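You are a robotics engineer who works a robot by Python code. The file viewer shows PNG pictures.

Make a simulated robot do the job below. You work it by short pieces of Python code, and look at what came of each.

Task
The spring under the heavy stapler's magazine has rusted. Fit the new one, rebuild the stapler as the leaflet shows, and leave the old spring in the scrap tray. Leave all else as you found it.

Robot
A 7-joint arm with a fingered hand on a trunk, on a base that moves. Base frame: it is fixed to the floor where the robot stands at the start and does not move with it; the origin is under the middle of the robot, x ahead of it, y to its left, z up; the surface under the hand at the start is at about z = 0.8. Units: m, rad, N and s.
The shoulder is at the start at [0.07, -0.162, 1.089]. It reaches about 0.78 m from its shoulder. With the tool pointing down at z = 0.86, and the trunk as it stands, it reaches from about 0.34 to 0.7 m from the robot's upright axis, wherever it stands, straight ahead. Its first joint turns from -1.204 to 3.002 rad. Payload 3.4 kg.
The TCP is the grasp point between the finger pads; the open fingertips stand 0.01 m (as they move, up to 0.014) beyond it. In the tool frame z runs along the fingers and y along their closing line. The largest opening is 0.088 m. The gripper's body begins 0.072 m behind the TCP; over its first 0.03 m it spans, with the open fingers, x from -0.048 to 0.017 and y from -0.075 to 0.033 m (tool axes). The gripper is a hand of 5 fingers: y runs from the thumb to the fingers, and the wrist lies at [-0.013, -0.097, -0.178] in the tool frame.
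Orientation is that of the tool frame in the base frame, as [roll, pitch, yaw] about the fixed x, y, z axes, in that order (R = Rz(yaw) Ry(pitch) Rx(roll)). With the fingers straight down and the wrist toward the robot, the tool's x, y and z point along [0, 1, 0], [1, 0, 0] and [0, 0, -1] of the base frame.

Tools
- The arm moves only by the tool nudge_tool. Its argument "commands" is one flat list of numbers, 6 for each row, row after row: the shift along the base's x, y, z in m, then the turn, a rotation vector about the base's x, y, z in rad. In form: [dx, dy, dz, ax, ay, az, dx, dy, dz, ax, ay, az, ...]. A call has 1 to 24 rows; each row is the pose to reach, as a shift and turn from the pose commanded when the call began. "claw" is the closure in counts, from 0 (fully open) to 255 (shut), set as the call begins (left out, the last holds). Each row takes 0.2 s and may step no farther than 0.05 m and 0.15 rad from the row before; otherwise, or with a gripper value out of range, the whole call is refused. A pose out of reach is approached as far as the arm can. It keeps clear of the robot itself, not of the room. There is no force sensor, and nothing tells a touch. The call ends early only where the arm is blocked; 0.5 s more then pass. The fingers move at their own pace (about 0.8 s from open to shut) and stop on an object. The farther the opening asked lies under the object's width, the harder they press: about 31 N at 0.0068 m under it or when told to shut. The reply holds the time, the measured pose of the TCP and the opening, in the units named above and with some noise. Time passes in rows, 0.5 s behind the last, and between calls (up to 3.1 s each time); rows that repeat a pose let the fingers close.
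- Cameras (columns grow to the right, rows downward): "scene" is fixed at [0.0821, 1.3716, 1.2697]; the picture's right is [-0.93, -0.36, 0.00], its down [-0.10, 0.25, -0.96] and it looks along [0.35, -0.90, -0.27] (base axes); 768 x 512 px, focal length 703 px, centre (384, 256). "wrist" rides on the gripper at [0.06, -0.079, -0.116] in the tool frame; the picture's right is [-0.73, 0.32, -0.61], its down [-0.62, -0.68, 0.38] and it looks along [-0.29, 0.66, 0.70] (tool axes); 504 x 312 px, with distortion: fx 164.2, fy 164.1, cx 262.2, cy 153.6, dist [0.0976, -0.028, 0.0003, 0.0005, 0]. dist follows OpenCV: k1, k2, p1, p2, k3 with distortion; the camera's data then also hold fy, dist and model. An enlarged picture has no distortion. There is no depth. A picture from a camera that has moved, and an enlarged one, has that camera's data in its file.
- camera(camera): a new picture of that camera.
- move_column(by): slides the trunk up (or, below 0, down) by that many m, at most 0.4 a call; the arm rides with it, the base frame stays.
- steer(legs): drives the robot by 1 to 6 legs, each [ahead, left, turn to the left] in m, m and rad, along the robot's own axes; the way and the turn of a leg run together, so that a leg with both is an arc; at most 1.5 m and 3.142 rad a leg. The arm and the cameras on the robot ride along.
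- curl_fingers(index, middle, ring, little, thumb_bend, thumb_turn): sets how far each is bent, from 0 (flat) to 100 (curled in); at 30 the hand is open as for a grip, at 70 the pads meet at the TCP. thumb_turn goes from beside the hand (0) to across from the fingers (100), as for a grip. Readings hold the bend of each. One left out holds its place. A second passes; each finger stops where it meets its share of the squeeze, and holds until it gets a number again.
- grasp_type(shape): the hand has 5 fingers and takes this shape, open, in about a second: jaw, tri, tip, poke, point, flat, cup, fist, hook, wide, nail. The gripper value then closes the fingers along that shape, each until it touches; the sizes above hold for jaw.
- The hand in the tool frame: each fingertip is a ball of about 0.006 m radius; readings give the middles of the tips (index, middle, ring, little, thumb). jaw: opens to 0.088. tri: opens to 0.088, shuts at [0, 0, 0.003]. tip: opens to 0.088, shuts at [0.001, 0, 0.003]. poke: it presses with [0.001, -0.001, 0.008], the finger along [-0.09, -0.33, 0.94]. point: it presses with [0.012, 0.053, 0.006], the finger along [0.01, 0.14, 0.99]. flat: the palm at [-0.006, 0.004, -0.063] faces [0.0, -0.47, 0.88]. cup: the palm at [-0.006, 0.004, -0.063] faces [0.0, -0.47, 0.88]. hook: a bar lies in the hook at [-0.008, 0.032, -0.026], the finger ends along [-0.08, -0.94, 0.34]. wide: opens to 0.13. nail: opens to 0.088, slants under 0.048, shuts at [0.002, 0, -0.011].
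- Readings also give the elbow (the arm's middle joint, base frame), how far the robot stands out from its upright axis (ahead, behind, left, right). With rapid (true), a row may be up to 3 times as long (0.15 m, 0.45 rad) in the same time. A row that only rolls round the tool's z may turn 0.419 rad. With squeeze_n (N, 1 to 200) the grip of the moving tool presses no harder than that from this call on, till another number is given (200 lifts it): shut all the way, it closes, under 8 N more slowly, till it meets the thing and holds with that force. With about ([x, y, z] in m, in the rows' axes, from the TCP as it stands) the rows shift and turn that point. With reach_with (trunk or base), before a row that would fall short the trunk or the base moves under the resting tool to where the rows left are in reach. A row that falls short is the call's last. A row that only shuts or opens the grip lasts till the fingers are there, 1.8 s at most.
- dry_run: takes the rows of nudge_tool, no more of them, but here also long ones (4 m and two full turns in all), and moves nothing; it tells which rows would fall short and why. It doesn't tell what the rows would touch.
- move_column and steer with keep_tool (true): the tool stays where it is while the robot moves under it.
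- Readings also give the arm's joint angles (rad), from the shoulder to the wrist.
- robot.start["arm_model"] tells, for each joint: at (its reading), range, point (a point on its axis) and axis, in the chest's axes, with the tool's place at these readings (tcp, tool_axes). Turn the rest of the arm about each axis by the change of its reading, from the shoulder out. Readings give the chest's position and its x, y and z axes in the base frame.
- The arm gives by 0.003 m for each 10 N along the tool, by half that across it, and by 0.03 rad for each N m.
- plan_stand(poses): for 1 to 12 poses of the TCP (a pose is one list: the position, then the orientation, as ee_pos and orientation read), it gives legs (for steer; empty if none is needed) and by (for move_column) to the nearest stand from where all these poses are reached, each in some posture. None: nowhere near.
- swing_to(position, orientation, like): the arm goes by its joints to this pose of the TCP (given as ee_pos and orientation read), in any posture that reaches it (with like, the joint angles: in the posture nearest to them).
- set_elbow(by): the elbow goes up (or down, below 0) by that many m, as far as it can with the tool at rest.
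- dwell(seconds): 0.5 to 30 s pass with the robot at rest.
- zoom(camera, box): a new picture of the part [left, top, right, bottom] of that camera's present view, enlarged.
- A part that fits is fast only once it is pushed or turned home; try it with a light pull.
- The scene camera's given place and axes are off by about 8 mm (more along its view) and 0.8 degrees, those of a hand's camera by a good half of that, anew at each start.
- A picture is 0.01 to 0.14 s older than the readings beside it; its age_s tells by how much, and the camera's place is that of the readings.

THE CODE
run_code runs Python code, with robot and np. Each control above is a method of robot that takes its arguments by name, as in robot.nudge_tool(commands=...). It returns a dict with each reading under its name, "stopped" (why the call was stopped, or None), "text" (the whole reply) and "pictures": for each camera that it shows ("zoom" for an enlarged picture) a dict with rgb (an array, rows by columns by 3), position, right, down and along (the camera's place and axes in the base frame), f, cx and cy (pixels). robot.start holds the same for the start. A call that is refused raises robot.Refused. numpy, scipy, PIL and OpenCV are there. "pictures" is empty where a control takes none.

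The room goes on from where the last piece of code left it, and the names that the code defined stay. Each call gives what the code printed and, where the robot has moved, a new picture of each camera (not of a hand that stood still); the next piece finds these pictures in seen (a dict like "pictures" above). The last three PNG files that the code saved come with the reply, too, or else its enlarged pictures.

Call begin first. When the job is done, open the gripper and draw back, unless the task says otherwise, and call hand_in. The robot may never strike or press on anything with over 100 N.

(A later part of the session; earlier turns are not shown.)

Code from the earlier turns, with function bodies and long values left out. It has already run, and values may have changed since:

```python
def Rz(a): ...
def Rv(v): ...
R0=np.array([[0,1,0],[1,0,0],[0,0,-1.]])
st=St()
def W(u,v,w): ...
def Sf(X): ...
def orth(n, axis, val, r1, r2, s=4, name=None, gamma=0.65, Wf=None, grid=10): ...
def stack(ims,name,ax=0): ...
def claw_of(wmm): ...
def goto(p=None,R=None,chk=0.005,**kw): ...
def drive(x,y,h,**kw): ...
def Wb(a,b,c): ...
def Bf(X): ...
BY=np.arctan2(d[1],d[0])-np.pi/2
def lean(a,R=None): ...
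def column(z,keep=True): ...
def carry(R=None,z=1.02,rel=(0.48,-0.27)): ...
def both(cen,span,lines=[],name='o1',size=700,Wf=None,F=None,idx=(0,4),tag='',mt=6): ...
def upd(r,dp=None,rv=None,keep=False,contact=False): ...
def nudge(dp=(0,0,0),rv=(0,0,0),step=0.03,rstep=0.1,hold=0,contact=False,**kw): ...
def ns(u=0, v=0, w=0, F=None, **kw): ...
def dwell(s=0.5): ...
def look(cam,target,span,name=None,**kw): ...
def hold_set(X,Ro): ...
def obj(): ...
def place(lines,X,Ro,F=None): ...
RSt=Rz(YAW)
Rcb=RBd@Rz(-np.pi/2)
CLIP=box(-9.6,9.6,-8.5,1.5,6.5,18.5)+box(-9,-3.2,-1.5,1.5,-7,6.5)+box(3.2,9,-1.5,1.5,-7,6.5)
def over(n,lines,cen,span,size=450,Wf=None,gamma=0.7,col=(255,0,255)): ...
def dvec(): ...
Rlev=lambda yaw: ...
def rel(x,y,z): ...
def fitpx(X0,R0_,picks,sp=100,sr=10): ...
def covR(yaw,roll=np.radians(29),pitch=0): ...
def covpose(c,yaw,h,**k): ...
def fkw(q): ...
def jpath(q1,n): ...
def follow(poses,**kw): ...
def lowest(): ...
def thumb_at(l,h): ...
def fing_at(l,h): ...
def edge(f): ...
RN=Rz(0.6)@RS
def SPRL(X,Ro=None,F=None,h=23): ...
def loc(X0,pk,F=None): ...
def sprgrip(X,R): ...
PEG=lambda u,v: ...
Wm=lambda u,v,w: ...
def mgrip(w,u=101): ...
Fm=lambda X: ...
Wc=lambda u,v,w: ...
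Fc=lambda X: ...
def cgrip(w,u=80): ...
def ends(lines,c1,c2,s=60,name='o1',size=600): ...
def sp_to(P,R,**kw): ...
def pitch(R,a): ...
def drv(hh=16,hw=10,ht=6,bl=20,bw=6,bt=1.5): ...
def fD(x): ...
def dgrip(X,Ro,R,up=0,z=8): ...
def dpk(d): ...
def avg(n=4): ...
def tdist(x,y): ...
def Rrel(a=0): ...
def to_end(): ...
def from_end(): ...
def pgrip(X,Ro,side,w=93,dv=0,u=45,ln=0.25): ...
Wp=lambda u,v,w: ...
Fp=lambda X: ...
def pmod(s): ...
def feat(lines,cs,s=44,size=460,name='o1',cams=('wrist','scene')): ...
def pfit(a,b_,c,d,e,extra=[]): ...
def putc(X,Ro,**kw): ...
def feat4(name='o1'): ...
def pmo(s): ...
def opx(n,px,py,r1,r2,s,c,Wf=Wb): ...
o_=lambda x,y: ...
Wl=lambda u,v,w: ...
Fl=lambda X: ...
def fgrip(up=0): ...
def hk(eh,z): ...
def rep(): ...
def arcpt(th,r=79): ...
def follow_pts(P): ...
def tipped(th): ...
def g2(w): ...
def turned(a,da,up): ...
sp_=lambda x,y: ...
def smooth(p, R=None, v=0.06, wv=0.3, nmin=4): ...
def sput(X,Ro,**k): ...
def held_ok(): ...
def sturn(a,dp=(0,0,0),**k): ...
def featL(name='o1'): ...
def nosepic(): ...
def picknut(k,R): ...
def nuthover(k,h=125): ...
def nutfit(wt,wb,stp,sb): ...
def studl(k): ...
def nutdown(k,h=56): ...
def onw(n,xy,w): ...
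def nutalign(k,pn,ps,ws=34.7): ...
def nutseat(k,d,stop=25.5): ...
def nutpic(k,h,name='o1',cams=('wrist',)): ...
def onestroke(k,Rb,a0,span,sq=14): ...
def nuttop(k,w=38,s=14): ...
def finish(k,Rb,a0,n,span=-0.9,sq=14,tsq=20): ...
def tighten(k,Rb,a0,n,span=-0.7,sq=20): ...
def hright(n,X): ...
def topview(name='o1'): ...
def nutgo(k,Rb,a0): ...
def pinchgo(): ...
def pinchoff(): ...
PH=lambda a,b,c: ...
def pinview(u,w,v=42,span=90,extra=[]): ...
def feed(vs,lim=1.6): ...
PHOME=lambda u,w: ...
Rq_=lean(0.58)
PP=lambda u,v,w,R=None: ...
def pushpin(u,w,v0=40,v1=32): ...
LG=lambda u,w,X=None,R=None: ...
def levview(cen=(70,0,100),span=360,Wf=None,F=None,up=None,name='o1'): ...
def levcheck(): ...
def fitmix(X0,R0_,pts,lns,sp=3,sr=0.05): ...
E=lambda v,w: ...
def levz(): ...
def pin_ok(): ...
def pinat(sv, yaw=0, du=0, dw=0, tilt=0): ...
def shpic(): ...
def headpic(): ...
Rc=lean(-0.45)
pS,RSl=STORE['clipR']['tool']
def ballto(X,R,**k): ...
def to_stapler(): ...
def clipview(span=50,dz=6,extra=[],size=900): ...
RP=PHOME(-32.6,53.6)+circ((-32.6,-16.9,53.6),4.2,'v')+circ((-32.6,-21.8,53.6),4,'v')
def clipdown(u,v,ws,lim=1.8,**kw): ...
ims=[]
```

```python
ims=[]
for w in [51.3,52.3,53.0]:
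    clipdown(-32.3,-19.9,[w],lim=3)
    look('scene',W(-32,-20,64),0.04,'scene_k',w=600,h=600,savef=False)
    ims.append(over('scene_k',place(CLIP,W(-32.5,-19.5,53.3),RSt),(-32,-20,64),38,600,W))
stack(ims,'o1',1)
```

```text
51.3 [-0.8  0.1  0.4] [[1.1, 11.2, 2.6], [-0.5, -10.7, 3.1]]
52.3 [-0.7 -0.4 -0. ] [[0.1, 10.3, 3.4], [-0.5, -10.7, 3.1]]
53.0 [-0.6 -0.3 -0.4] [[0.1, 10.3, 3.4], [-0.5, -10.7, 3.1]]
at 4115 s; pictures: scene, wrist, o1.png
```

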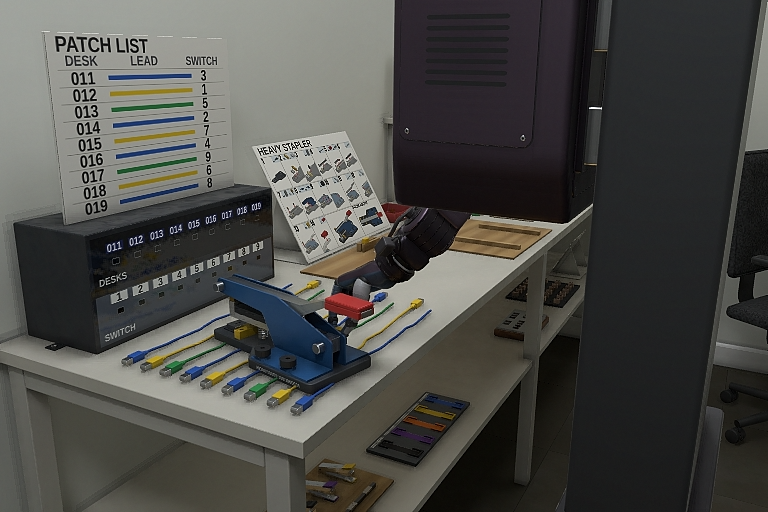

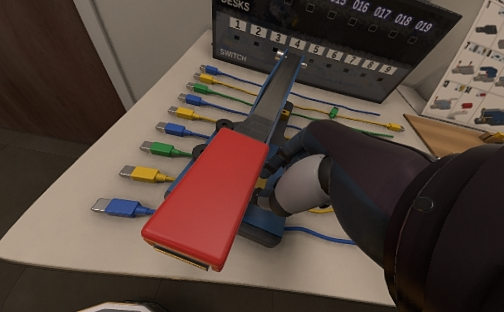

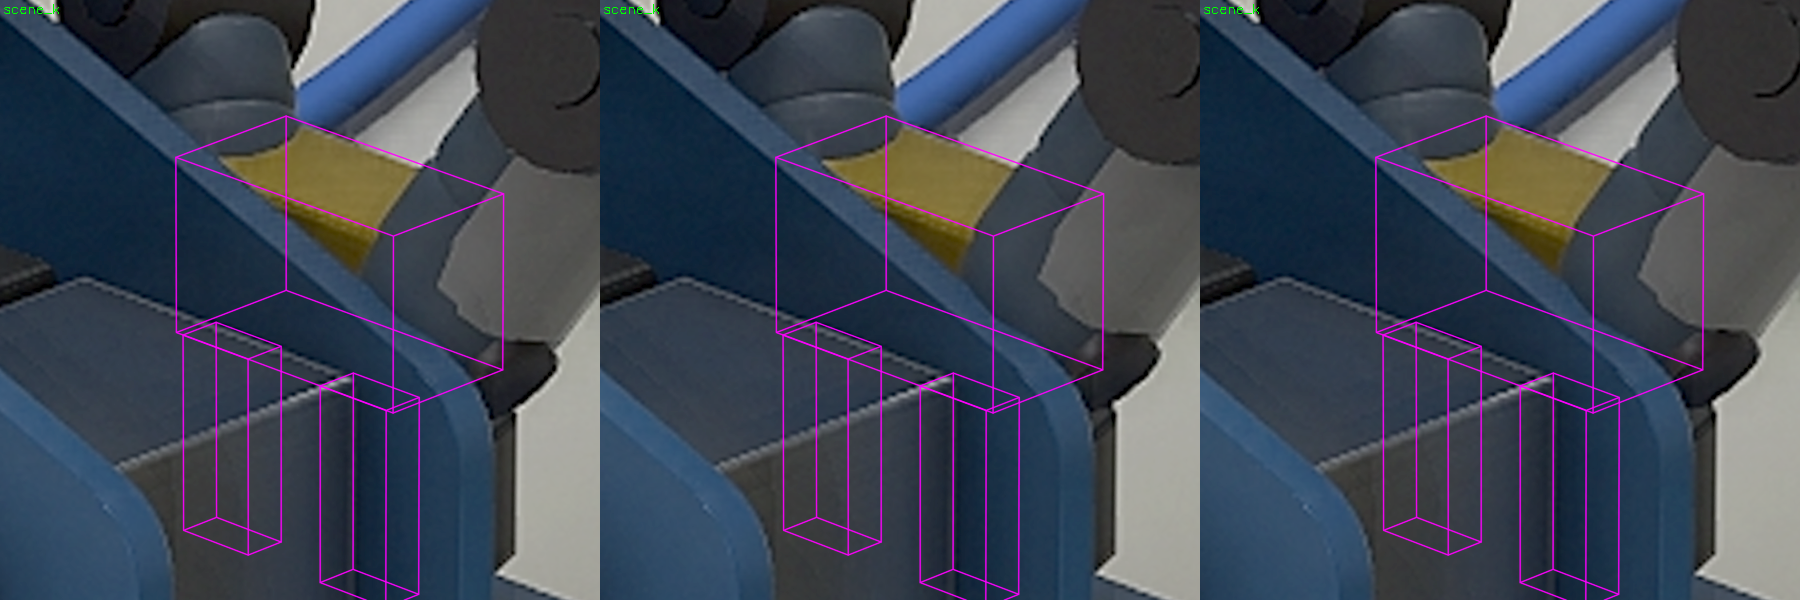

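```python
putc(W(-32.3,-20.2,52.3),RSt,step=0.001,hold=1)
nudge(claw=claw_of(27),hold=4,contact=True)
ns(0,-8,4,step=0.003); ns(0,-20,14,step=0.008); 
goto(PP(-12,-85,85,lean(-0.6)),lean(-0.6),step=0.012); print(st.q)
V=look('wrist',W(-32,-20,58),0.06,'wrist_r',w=900,h=900,maxt=10,savef=False); print('cam',Sf(V['position']).round(1))
a=over('wrist_r',[],(-32,-20,58),58,900,W); b=over('wrist_r',place(CLIP,W(-32.5,-19.5,53.3),RSt),(-32,-20,58),58,900,W)
stack([a,b],'o1',1)
```

```text
[-0.278  1.354 -0.539  1.777 -0.297 -0.003  2.234]
cam [ -93.2 -104.2  222.4]
at 4122 s; pictures: scene, wrist, o1.png
```

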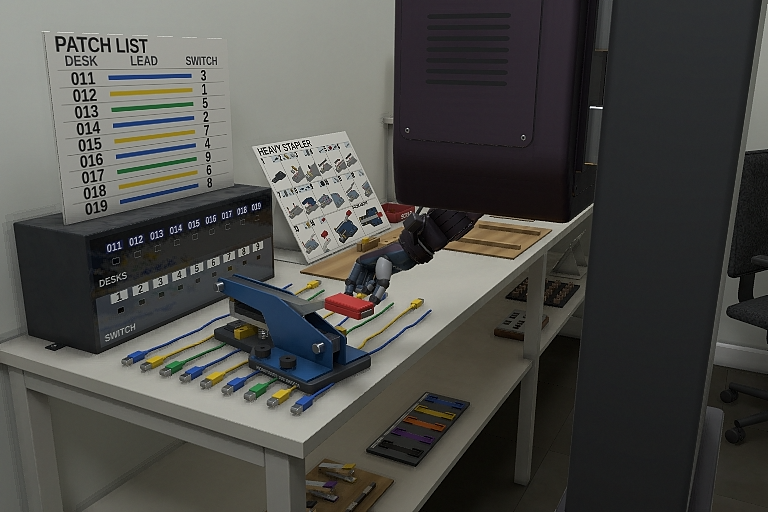

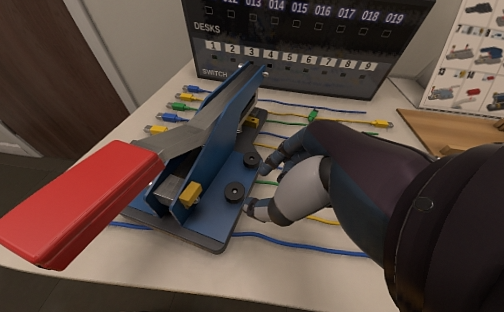

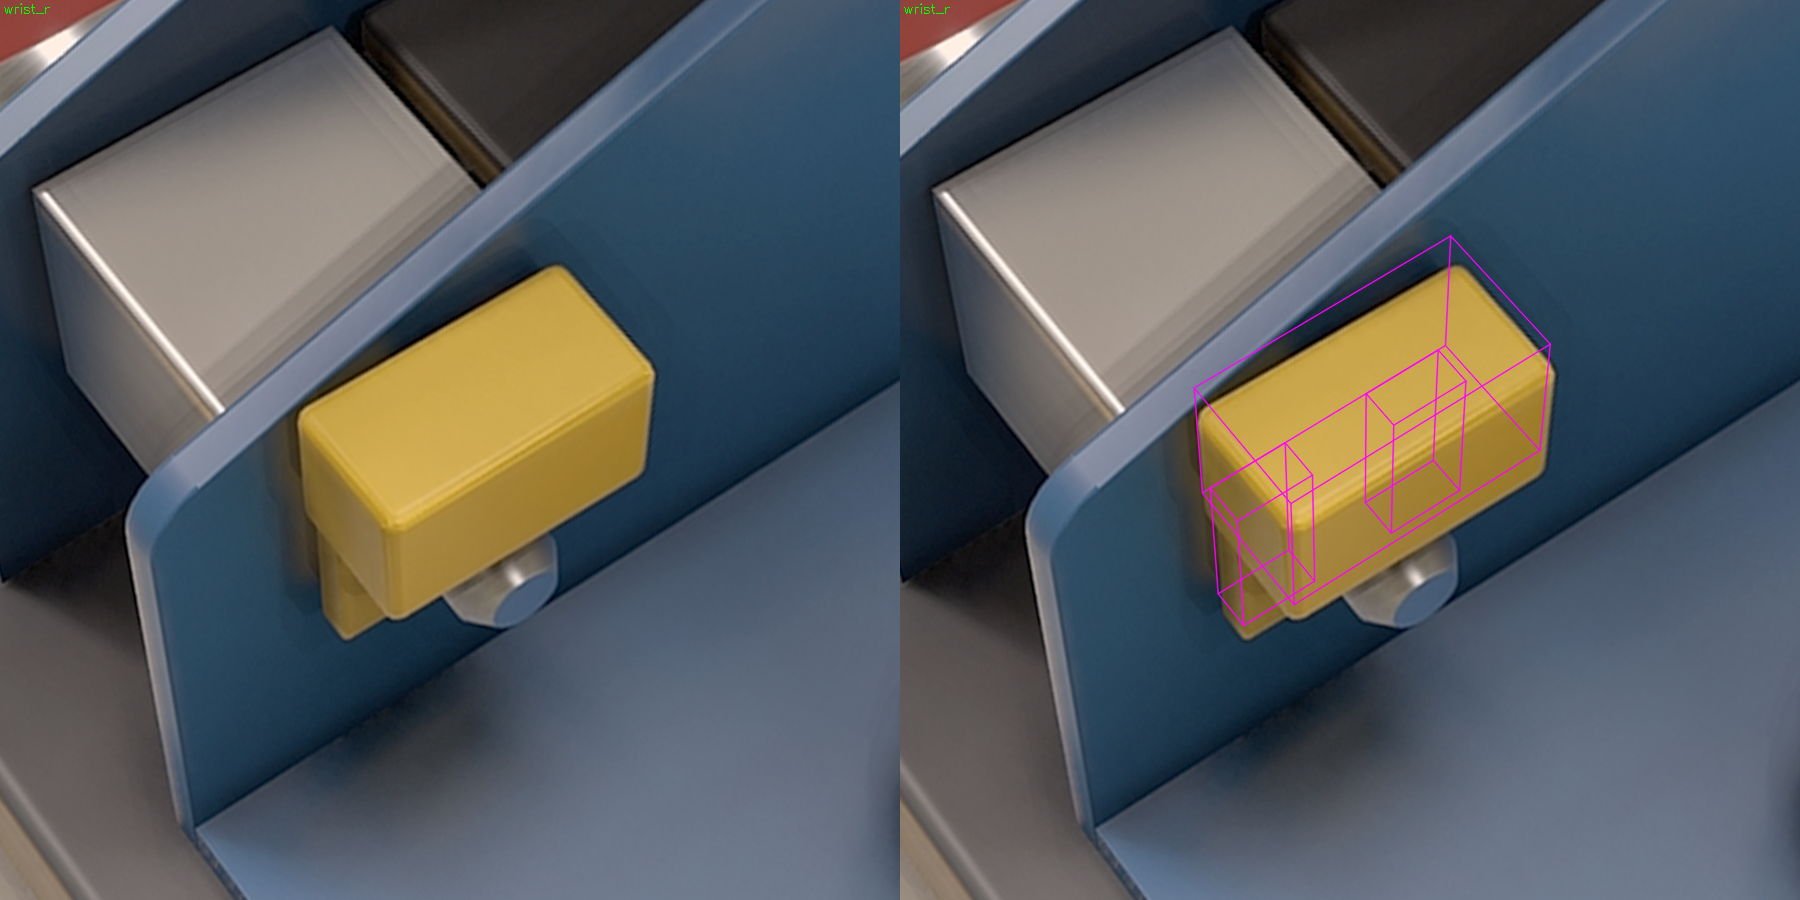

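```python
print(st.r['elbow'] if 'elbow' in st.r else [k for k in st.r.keys()])
goto(PP(0,-85,130,Rc),Rc,step=0.012,rstep=0.04); print(st.q)
goto(PP(30,-70,200,Rc),Rc,step=0.015); print(st.q)
print([(k,v) for k,v in st.r.items() if 'elbow' in k])
```

```text
[0.1676, 0.2831, 1.2091]
[ 0.18   1.538 -0.969  1.97   0.176 -0.22   1.84 ]
[ 0.307  1.6   -0.859  2.058  0.833 -0.358  1.307]
[('elbow', [0.1847, 0.2667, 1.2849])]
at 4125 s; pictures: scene, wrist
```

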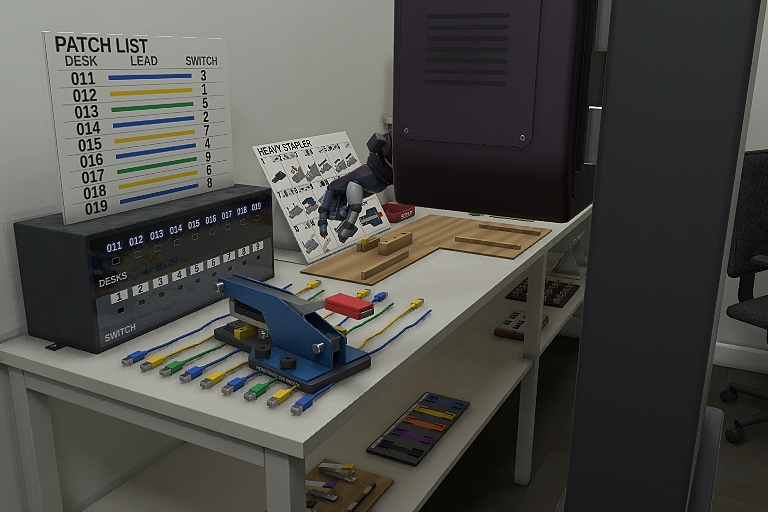

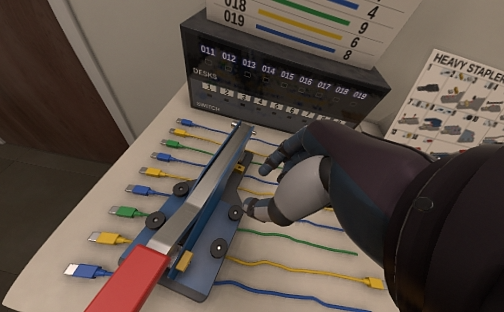

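```python
upd(robot.set_elbow(by=0.08)); print(st.q,st.r['elbow'])
goto(PP(150,-45,180,Rc),Rc); goto(PP(225,-25,140,Rc),Rc,step=0.015); print(st.q)
V=look('wrist',W(204,-15,97),0.06,'wrist_f',w=1200,h=1200,maxt=10,savef=False); print('cam',Sf(V['position']).round(1))
orth('wrist_f','w',97,(185,225),(-35,5),s=22,name='o1',grid=5)
```

```text
[ 0.422  1.557 -1.014  2.019  0.754 -0.339  1.347] [0.1906, 0.2715, 1.2941]
[ 0.827  0.817 -0.969  0.986  1.447 -0.586  0.264]
cam [143.9 -24.7 276.7]
at 4131 s; pictures: scene, wrist, o1.png
```

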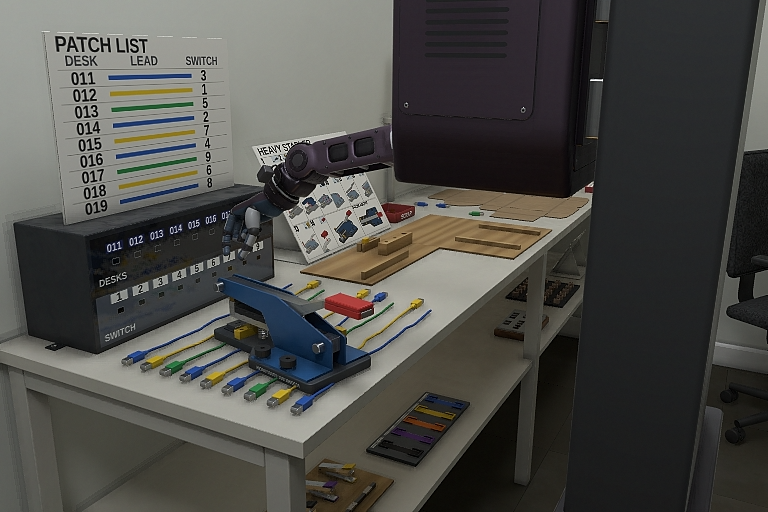

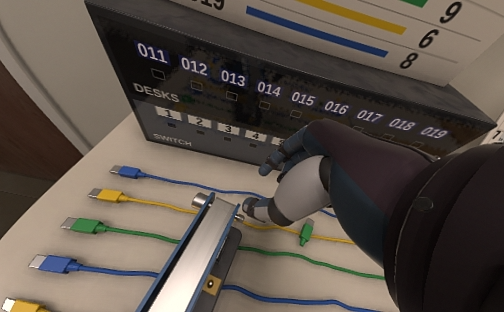

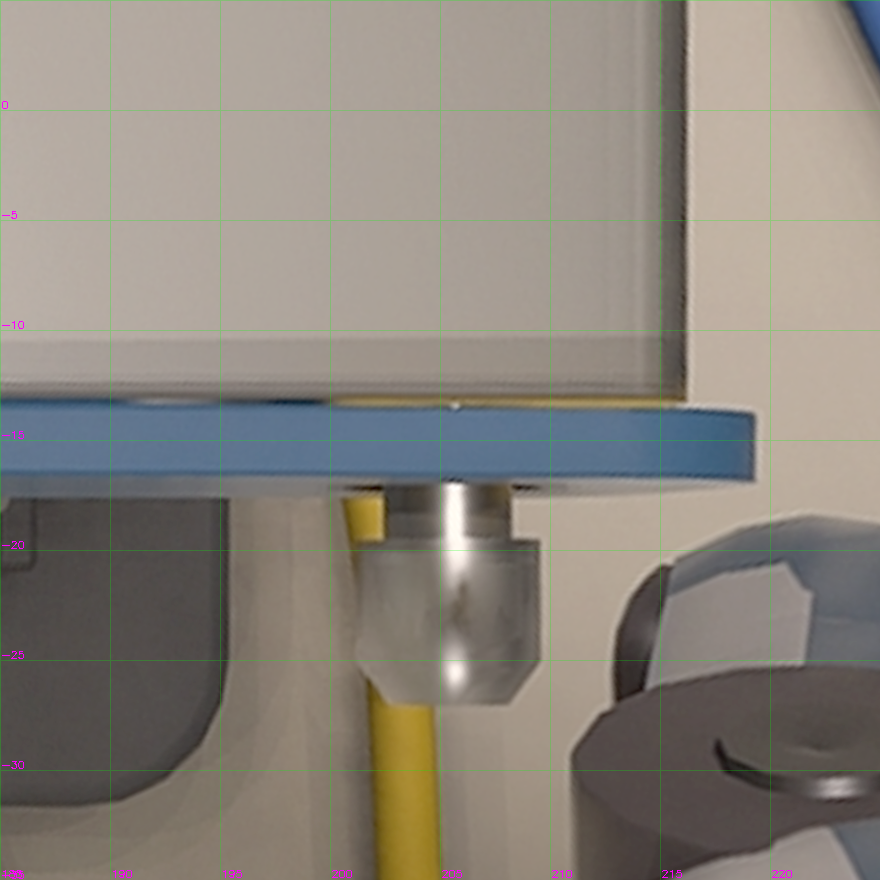

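```python
look('scene',W(204,15,97),0.06,'scene_f',w=700,h=700,savef=False)
V=look('wrist',W(204,0,97),0.09,'wrist_f',w=1200,h=1200,maxt=10,savef=False)
stack([over('scene_f',PHOME(204.3,97),(204,15,97),58,700,W),orth('wrist_f','w',97,(180,225),(-35,35),s=14)],'o1',1)
```

```text
at 4131 s; pictures: o1.png
```

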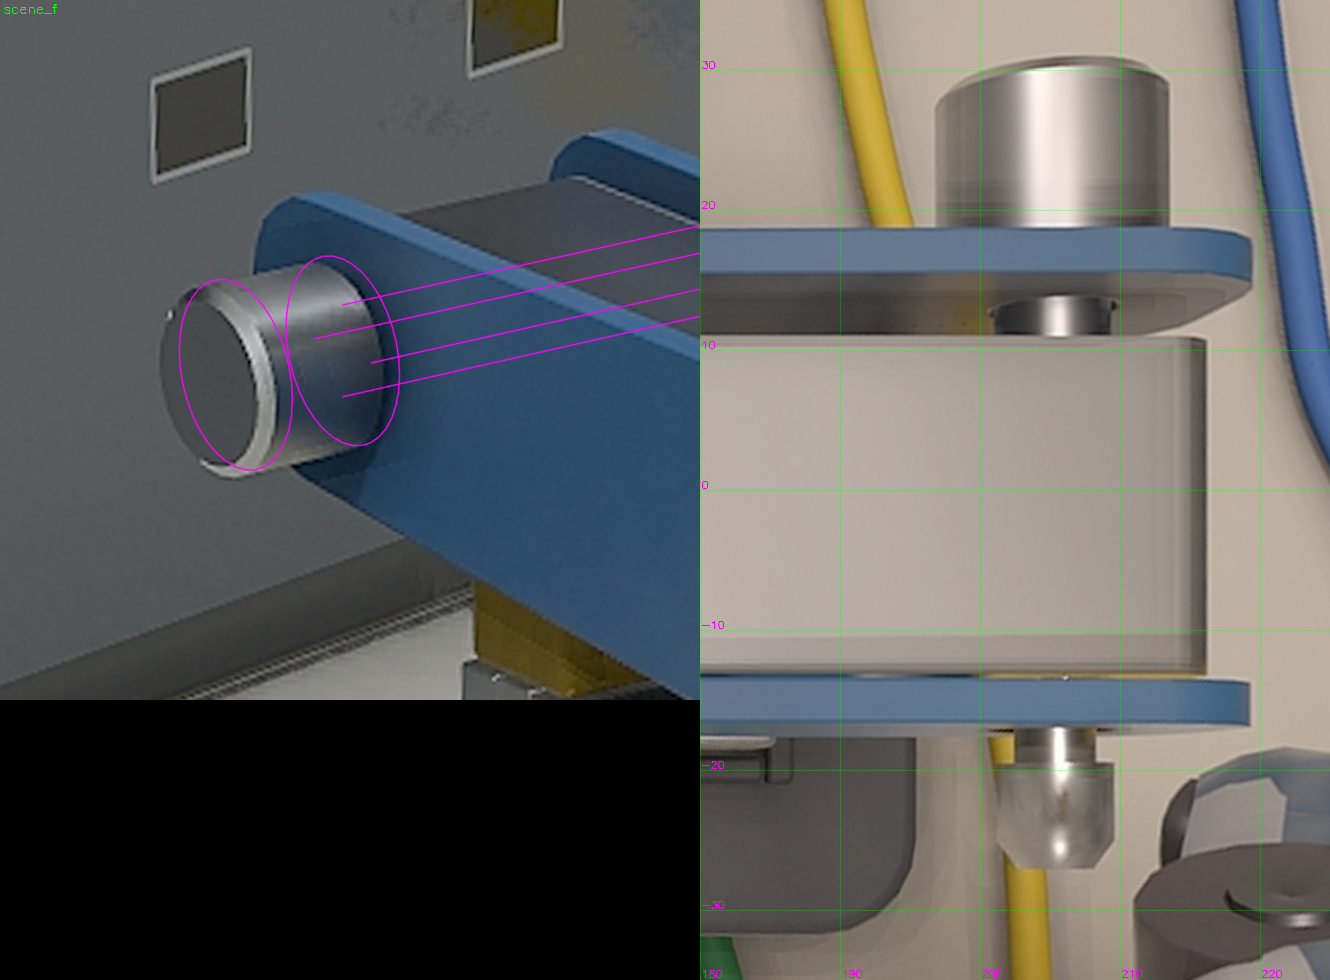

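```python
goto(PP(200,-25,195,Rc),Rc); goto(W(190,0,200),RN); print(st.q)
drive(0.16,0.80,-0.30,keep_tool=True); column(1.28); print(st.q, Sf(st.p))
goto(PP(204,48,175),Rq_); nudge(claw=255,squeeze_n=6,hold=3); goto(PP(204,50,120),Rq_); print(st.q)
def headpic(tag):
    look('scene',W(204,15,97),0.045,'scene_f',w=600,h=600,savef=False); return over('scene_f',PHOME(204.3,97),(204,15,97),43,600,W)
ims=[headpic(0)]
pushpin(206,97.5,v0=46,v1=33)
nudge(hold=1); ims.append(headpic(1)); ns(0,10,15,step=0.008); dwell(30); ims.append(headpic(2)); stack(ims,'o1',1)
```

```text
[ 0.995  0.93  -1.121  1.356  1.255 -0.829 -0.016]
[ 1.141  0.693 -1.101  1.079  1.374 -0.949 -0.302] [190.481   -0.432  200.0732]
[ 1.107  0.251 -1.393  0.883  0.314 -1.222  0.752]
[(np.float64(43.0), [0.1, 0.1, 0.7]), (np.float64(41.8), [-0.0, -0.4, -0.0]), (np.float64(40.6), [0.2, -0.7, 0.4]), (np.float64(39.4), [0.1, 0.2, -0.1]), (np.float64(38.2), [0.4, -0.5, 1.1]), (np.float64(37.0), [0.5, 0.7, 2.0]), (np.float64(35.8), [0.5, 1.6, 1.5])]
at 4189 s; pictures: scene, wrist, o1.png
```

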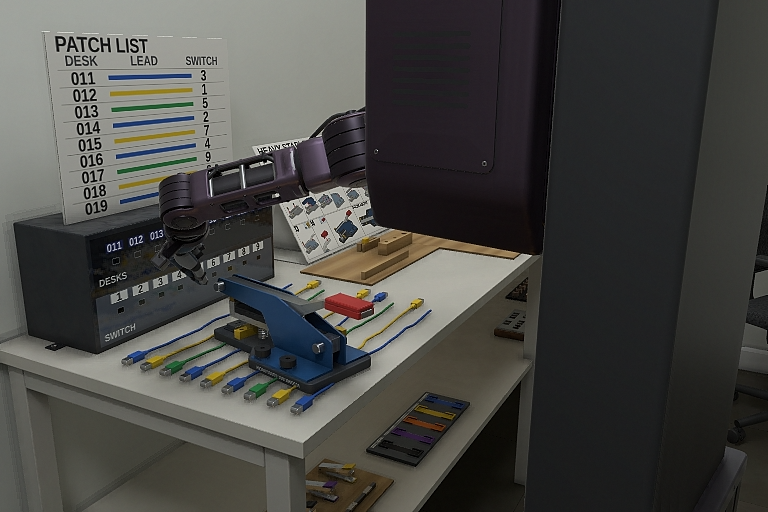

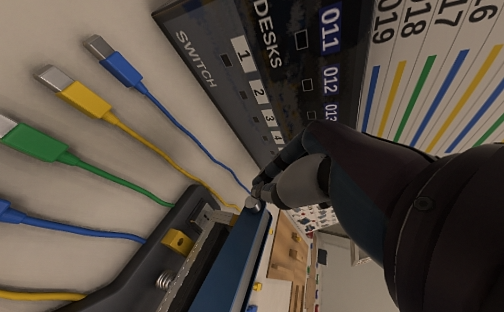

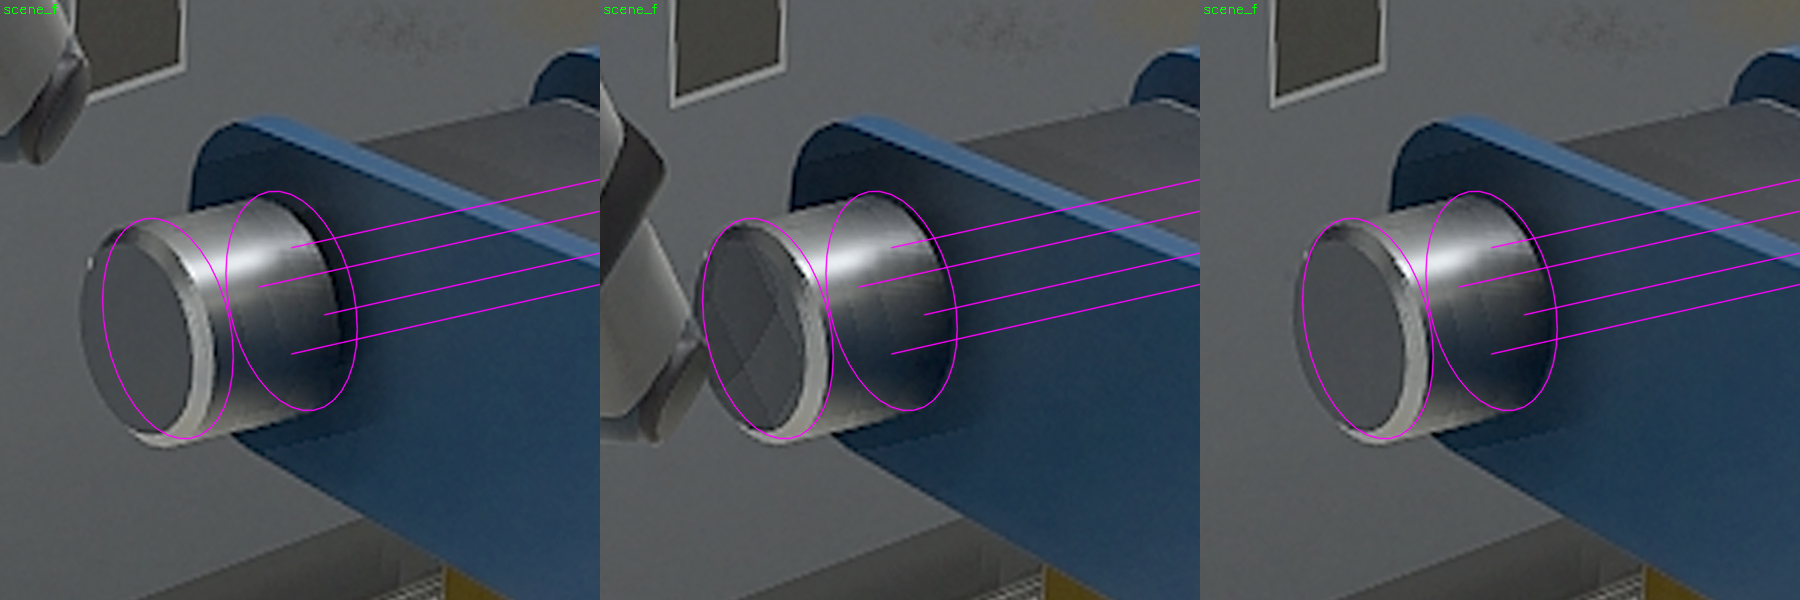

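```python
def pushpin2(u,w,vs):
    t=np.array(st.r['fingertips']); mid=lambda: Sf(st.p+st.R@((t[0]+t[4])/2))
    m=mid(); ns(u-m[0],44-m[1],w-m[2],hold=1,step=0.005); out=[]
    for v in vs:
        ns(0,v-mid()[1],0,step=0.001,hold=2,contact=True); d=st.dev@RSt*1000; out.append((round(v,1),d.round(1).tolist()))
        if d[1]>2.6: break
    print(out); im=headpic(0); ns(0,4,0,step=0.001,contact=True); ns(0,8,0,step=0.004,contact=True); nudge(hold=1); return im
ims=[pushpin2(206,97,[39,37,36,35,34.2])]; ims.append(headpic(1))
ns(0,8,25,step=0.01); goto(PP(204,48,175),Rq_); goto(W(215,-5,185),RN); nudge(claw=claw_of(34),hold=1); goto(W(228,-23,140),RN)
V=look('wrist',W(204,-15,97),0.06,'wrist_f',w=1200,h=1200,maxt=10,savef=False); print('cam',Sf(V['position']).round(1))
ims.append(orth('wrist_f','w',97,(190,220),(-33,-3),s=20,grid=5)); stack(ims,'o1',1)
```

```text
[(39, [0.5, -1.6, 0.2]), (37, [-0.1, 1.0, 0.8]), (36, [0.2, 1.8, 0.7]), (35, [1.3, 1.6, 0.3]), (34.2, [1.1, 1.9, 0.6])]
cam [125.2 -17.3 261. ]
at 4213 s; pictures: scene, wrist, o1.png
```

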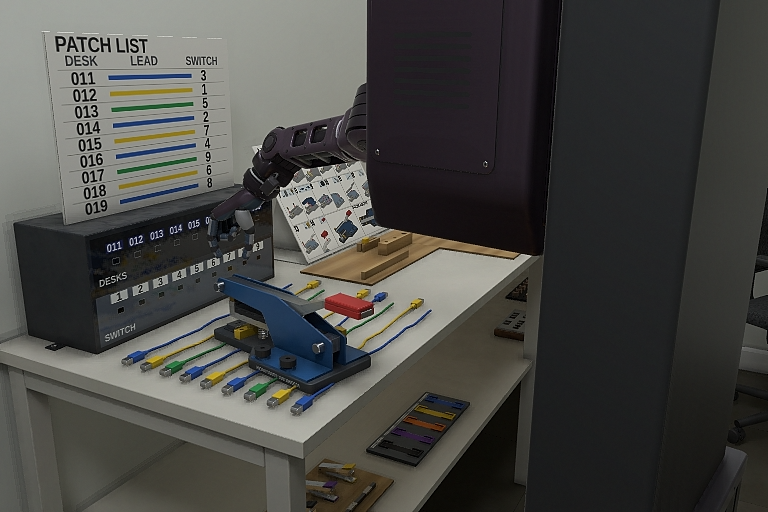

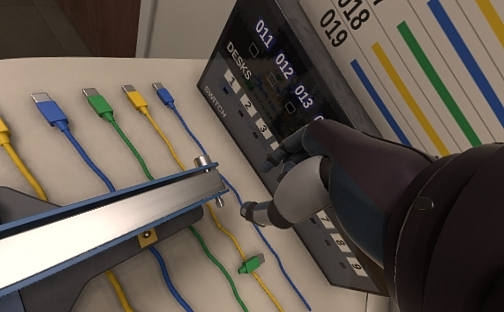

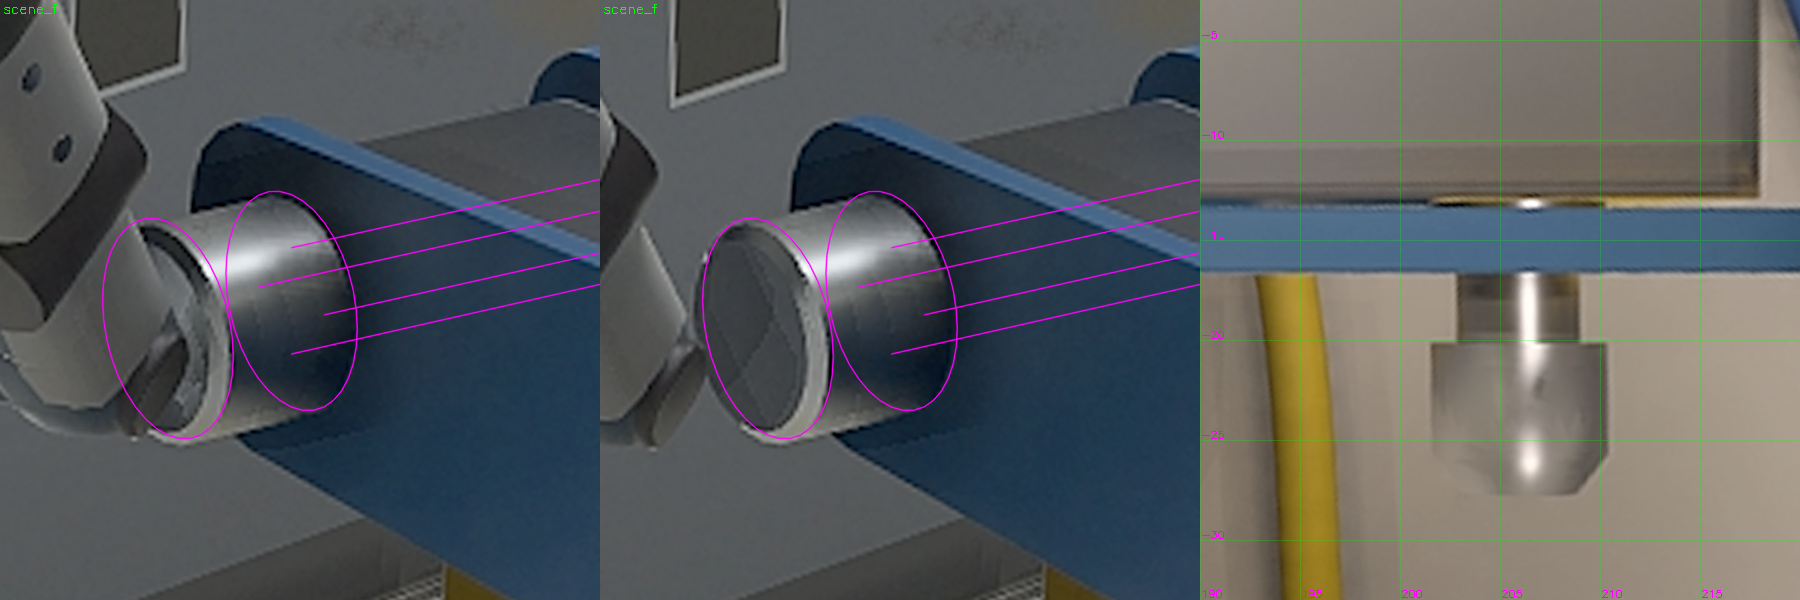

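```python
goto(W(200,-23,200),RN); goto(W(120,-40,225),Rc); print(st.q)
bh=st.r['robot x, y, heading'][2]
carry(Rz(bh)@Rv([0.45,0,0])@R0,z=1.04); print(st.q)
drive(0.08,0.72,-0.135); print(st.r['robot x, y, heading'],st.p)
drive(0.08,0.13,0.05); print(st.r['robot x, y, heading'],st.p); column(1.29)
goto(Wb(-40,30,190),Rz(0.05)@Rv([0.45,0,0])@R0); print(st.q)
nudge(claw=claw_of(28),squeeze_n=9,hold=2)
ballto(Wb(36,4.8,108),RSl); print(st.q); ballto(Wb(54,4.8,62),RSl,step=0.012,hold=1); print(st.q)
V=look('wrist',Wb(56,4.8,30),0.06,'wrist_c',w=900,h=900,maxt=10,savef=False); print(Bf(V['position']))
a=orth('wrist_c','w',40.3,(40,70),(-15,25),s=20,Wf=Wb,grid=5)
b=over('wrist_c',place(CLIP,Wb(58,4.8,21.8),Rcb,Bf),(56,4.8,30),58,800,Wb)
stack([a,b],'o1',1)
```

```text
[ 0.92   1.061 -0.984  1.552  1.346 -0.805  0.572]
[ 0.766  1.37  -0.953  1.913  1.379 -0.684  0.66 ]
[0.0804, 0.7217, -0.131] [0.5182 0.3887 1.0402]
[0.0769, 0.1403, 0.049] [ 0.569  -0.1155  1.0411]
[ 0.745  1.225 -0.984  1.55   1.625 -0.632  0.241]
[ 1.075  0.696 -1.517  1.178  0.548 -1.417  2.646]
[ 1.019  0.538 -1.504  0.843  0.525 -1.237  2.588]
[ 56.3381  86.2389 200.304 ]
at 4233 s; pictures: scene, wrist, o1.png
```

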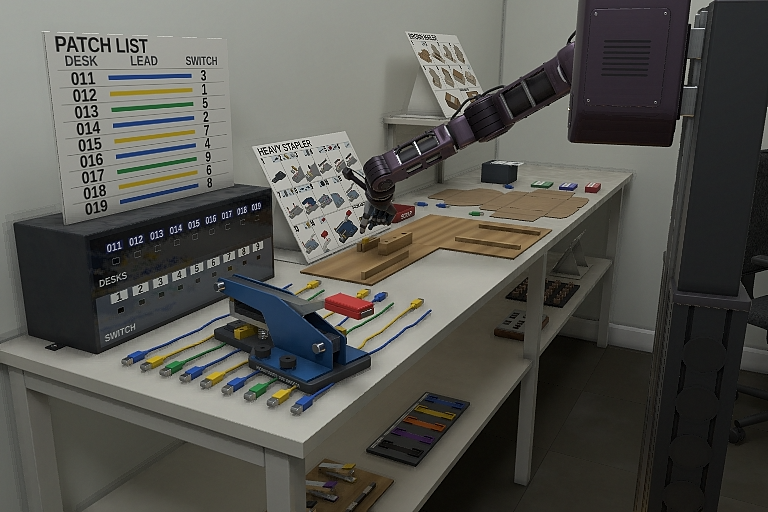

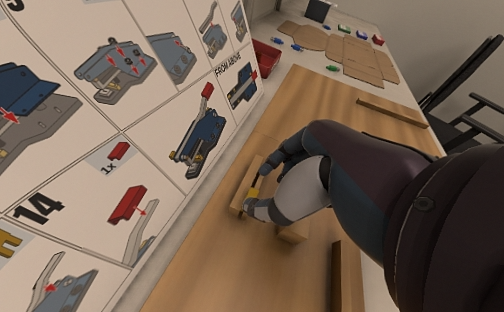

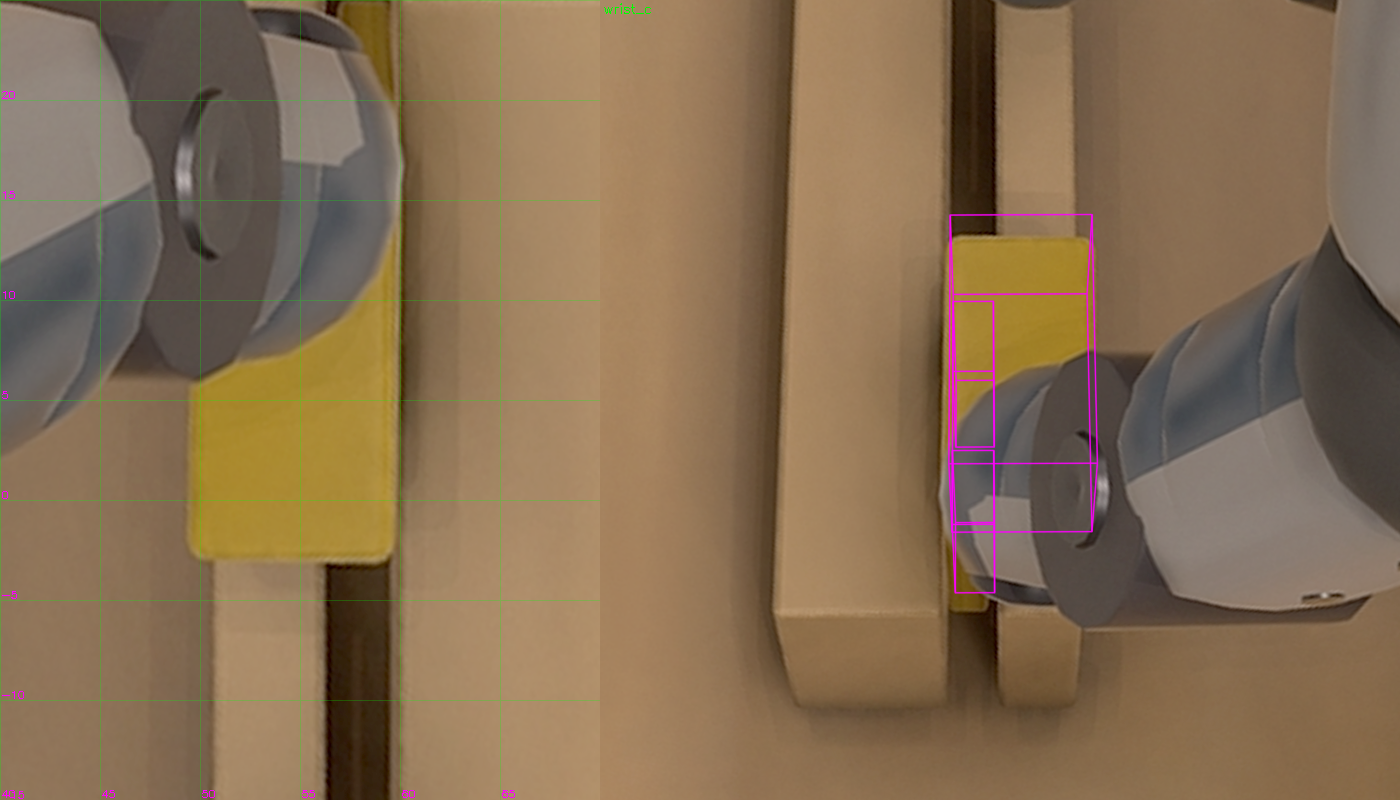

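```python
Xc=Wb(58.2,6.6,21.8)
ballto(Wb(53.9,6.6,46),RSl,step=0.006); ballto(Wb(53.9,6.6,36),RSl,step=0.003,hold=2)
T=np.array(st.r['fingertips']); print((T*1000).round(1)[[0,4]], st.w, [Bf(st.p+st.R@T[i]).round(1) for i in (0,4)], st.dev*1000)
both((55,6.6,35),70,place(CLIP,Xc,Rcb,Bf),Wf=Wb,F=Bf,size=900,mt=10)
```

```text
[[  0.   20.1   2.9]
 [  0.6 -20.    2.2]] 0.0273 [array([ 53.9, -14.3,  35.7]), array([53.9, 25.8, 36.6])] [ 0.3034 -0.9891  0.9522]
at 4236 s; pictures: scene, wrist, o1.png
```

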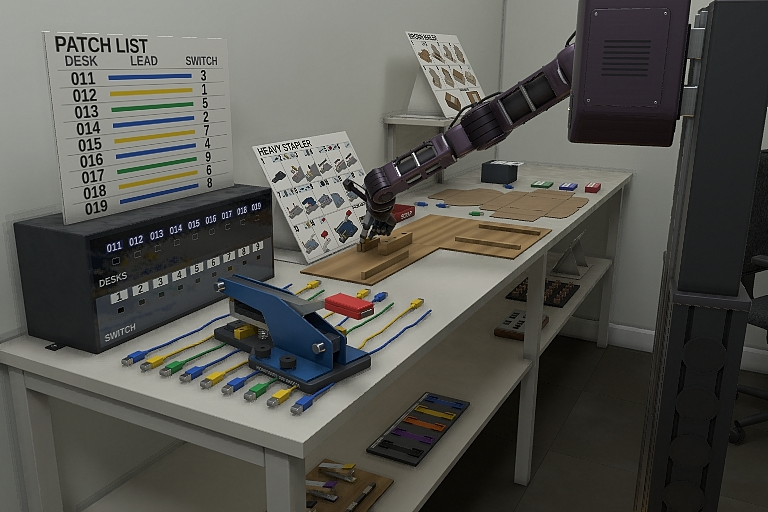

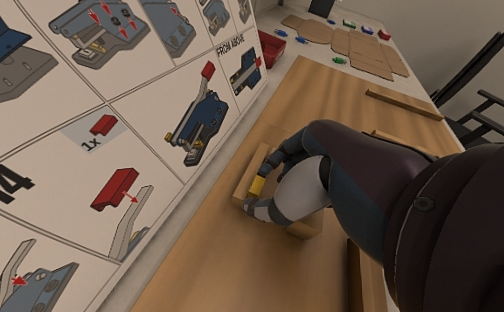

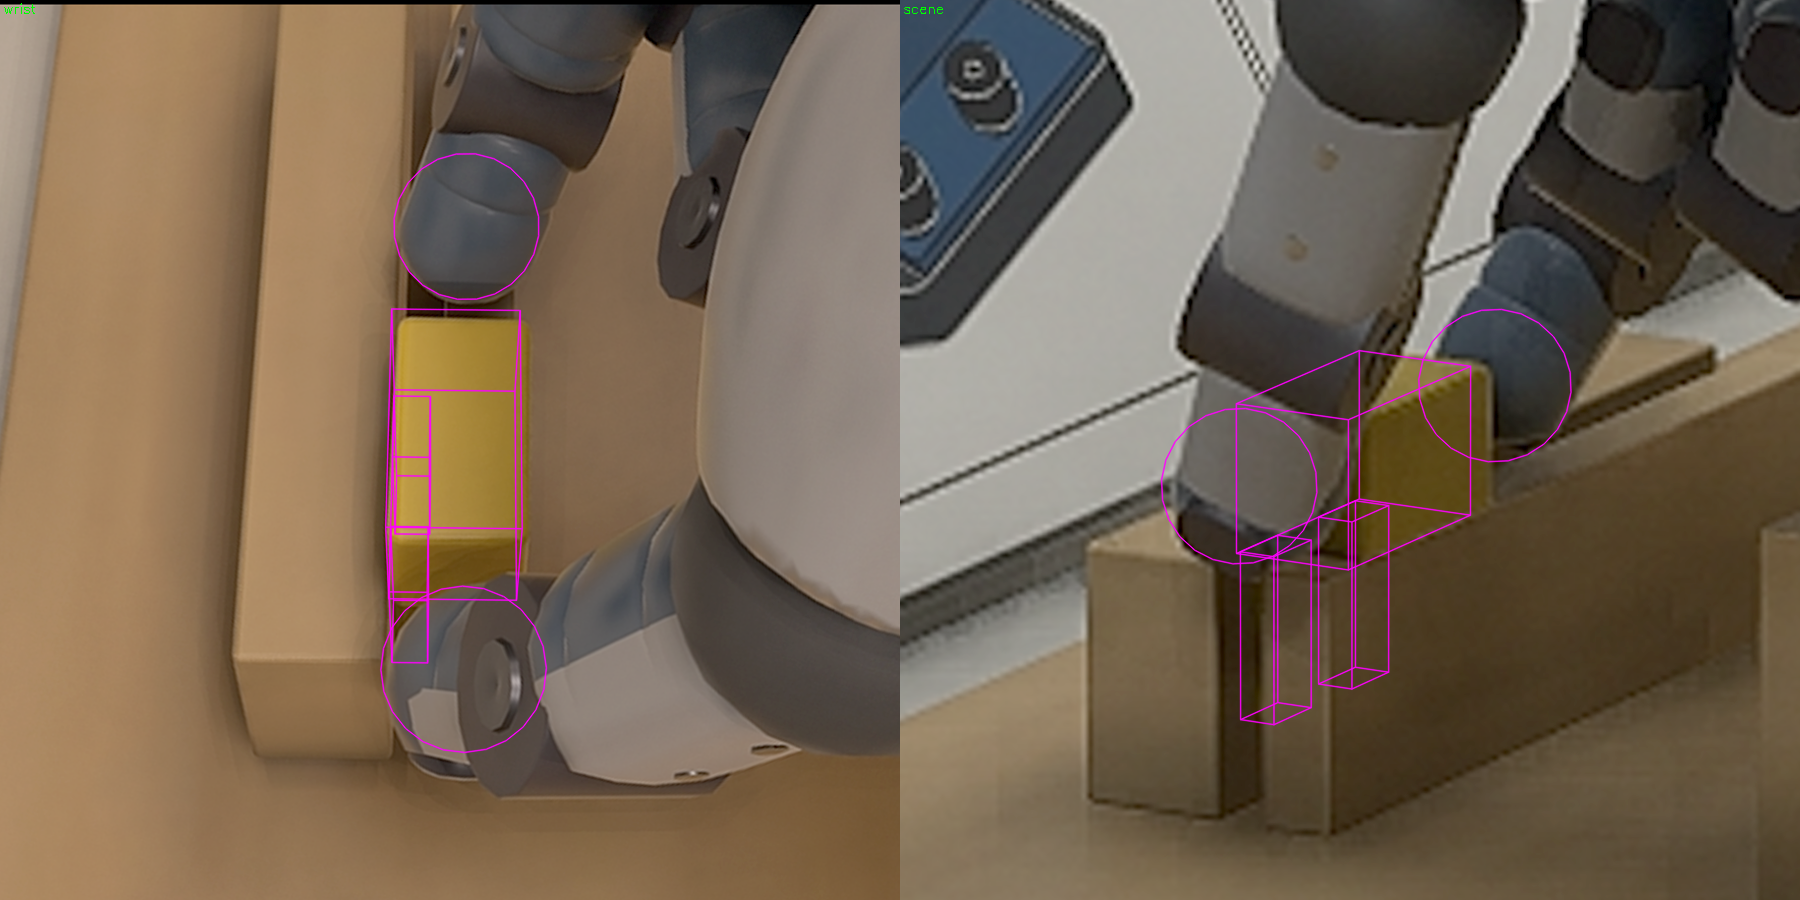

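```python
ns(0,1.2,-0.4,F=BY,hold=1)
nudge(claw=255,squeeze_n=9,hold=7,contact=True)
T=np.array(st.r['fingertips']); print((T*1000).round(1)[[0,4]], st.w, [Bf(st.p+st.R@T[i]).round(1) for i in (0,4)], st.dev*1000)
m=Bf(st.p+st.R@((T[0]+T[4])/2)); hold_set(Wb(57.9,m[1],21.5),Rcb); print(st.held[0]*1000)
ns(0,0,10,F=BY,step=0.0025); ns(0,0,25,F=BY,step=0.005,hold=1); pin_ok()
X,Ro=obj(); c=Bf(X); print(c)
both((c[0],c[1],c[2]+8),60,place(CLIP,X,Ro,Bf),Wf=Wb,F=Bf,size=900,mt=10,idx=(),tag='_c')
```

```text
[[  0.3  12.9   3.7]
 [ -0.1 -13.8   2.1]] 0.0156 [array([54.8, -6. , 34.8]), array([53.5, 20.7, 36.1])] [ 0.7441 -0.5581  0.1448]
[-2.5989 -0.411  17.0624]
[58.2154  7.2491 56.7434]
at 4242 s; pictures: scene, wrist, o1.png
```

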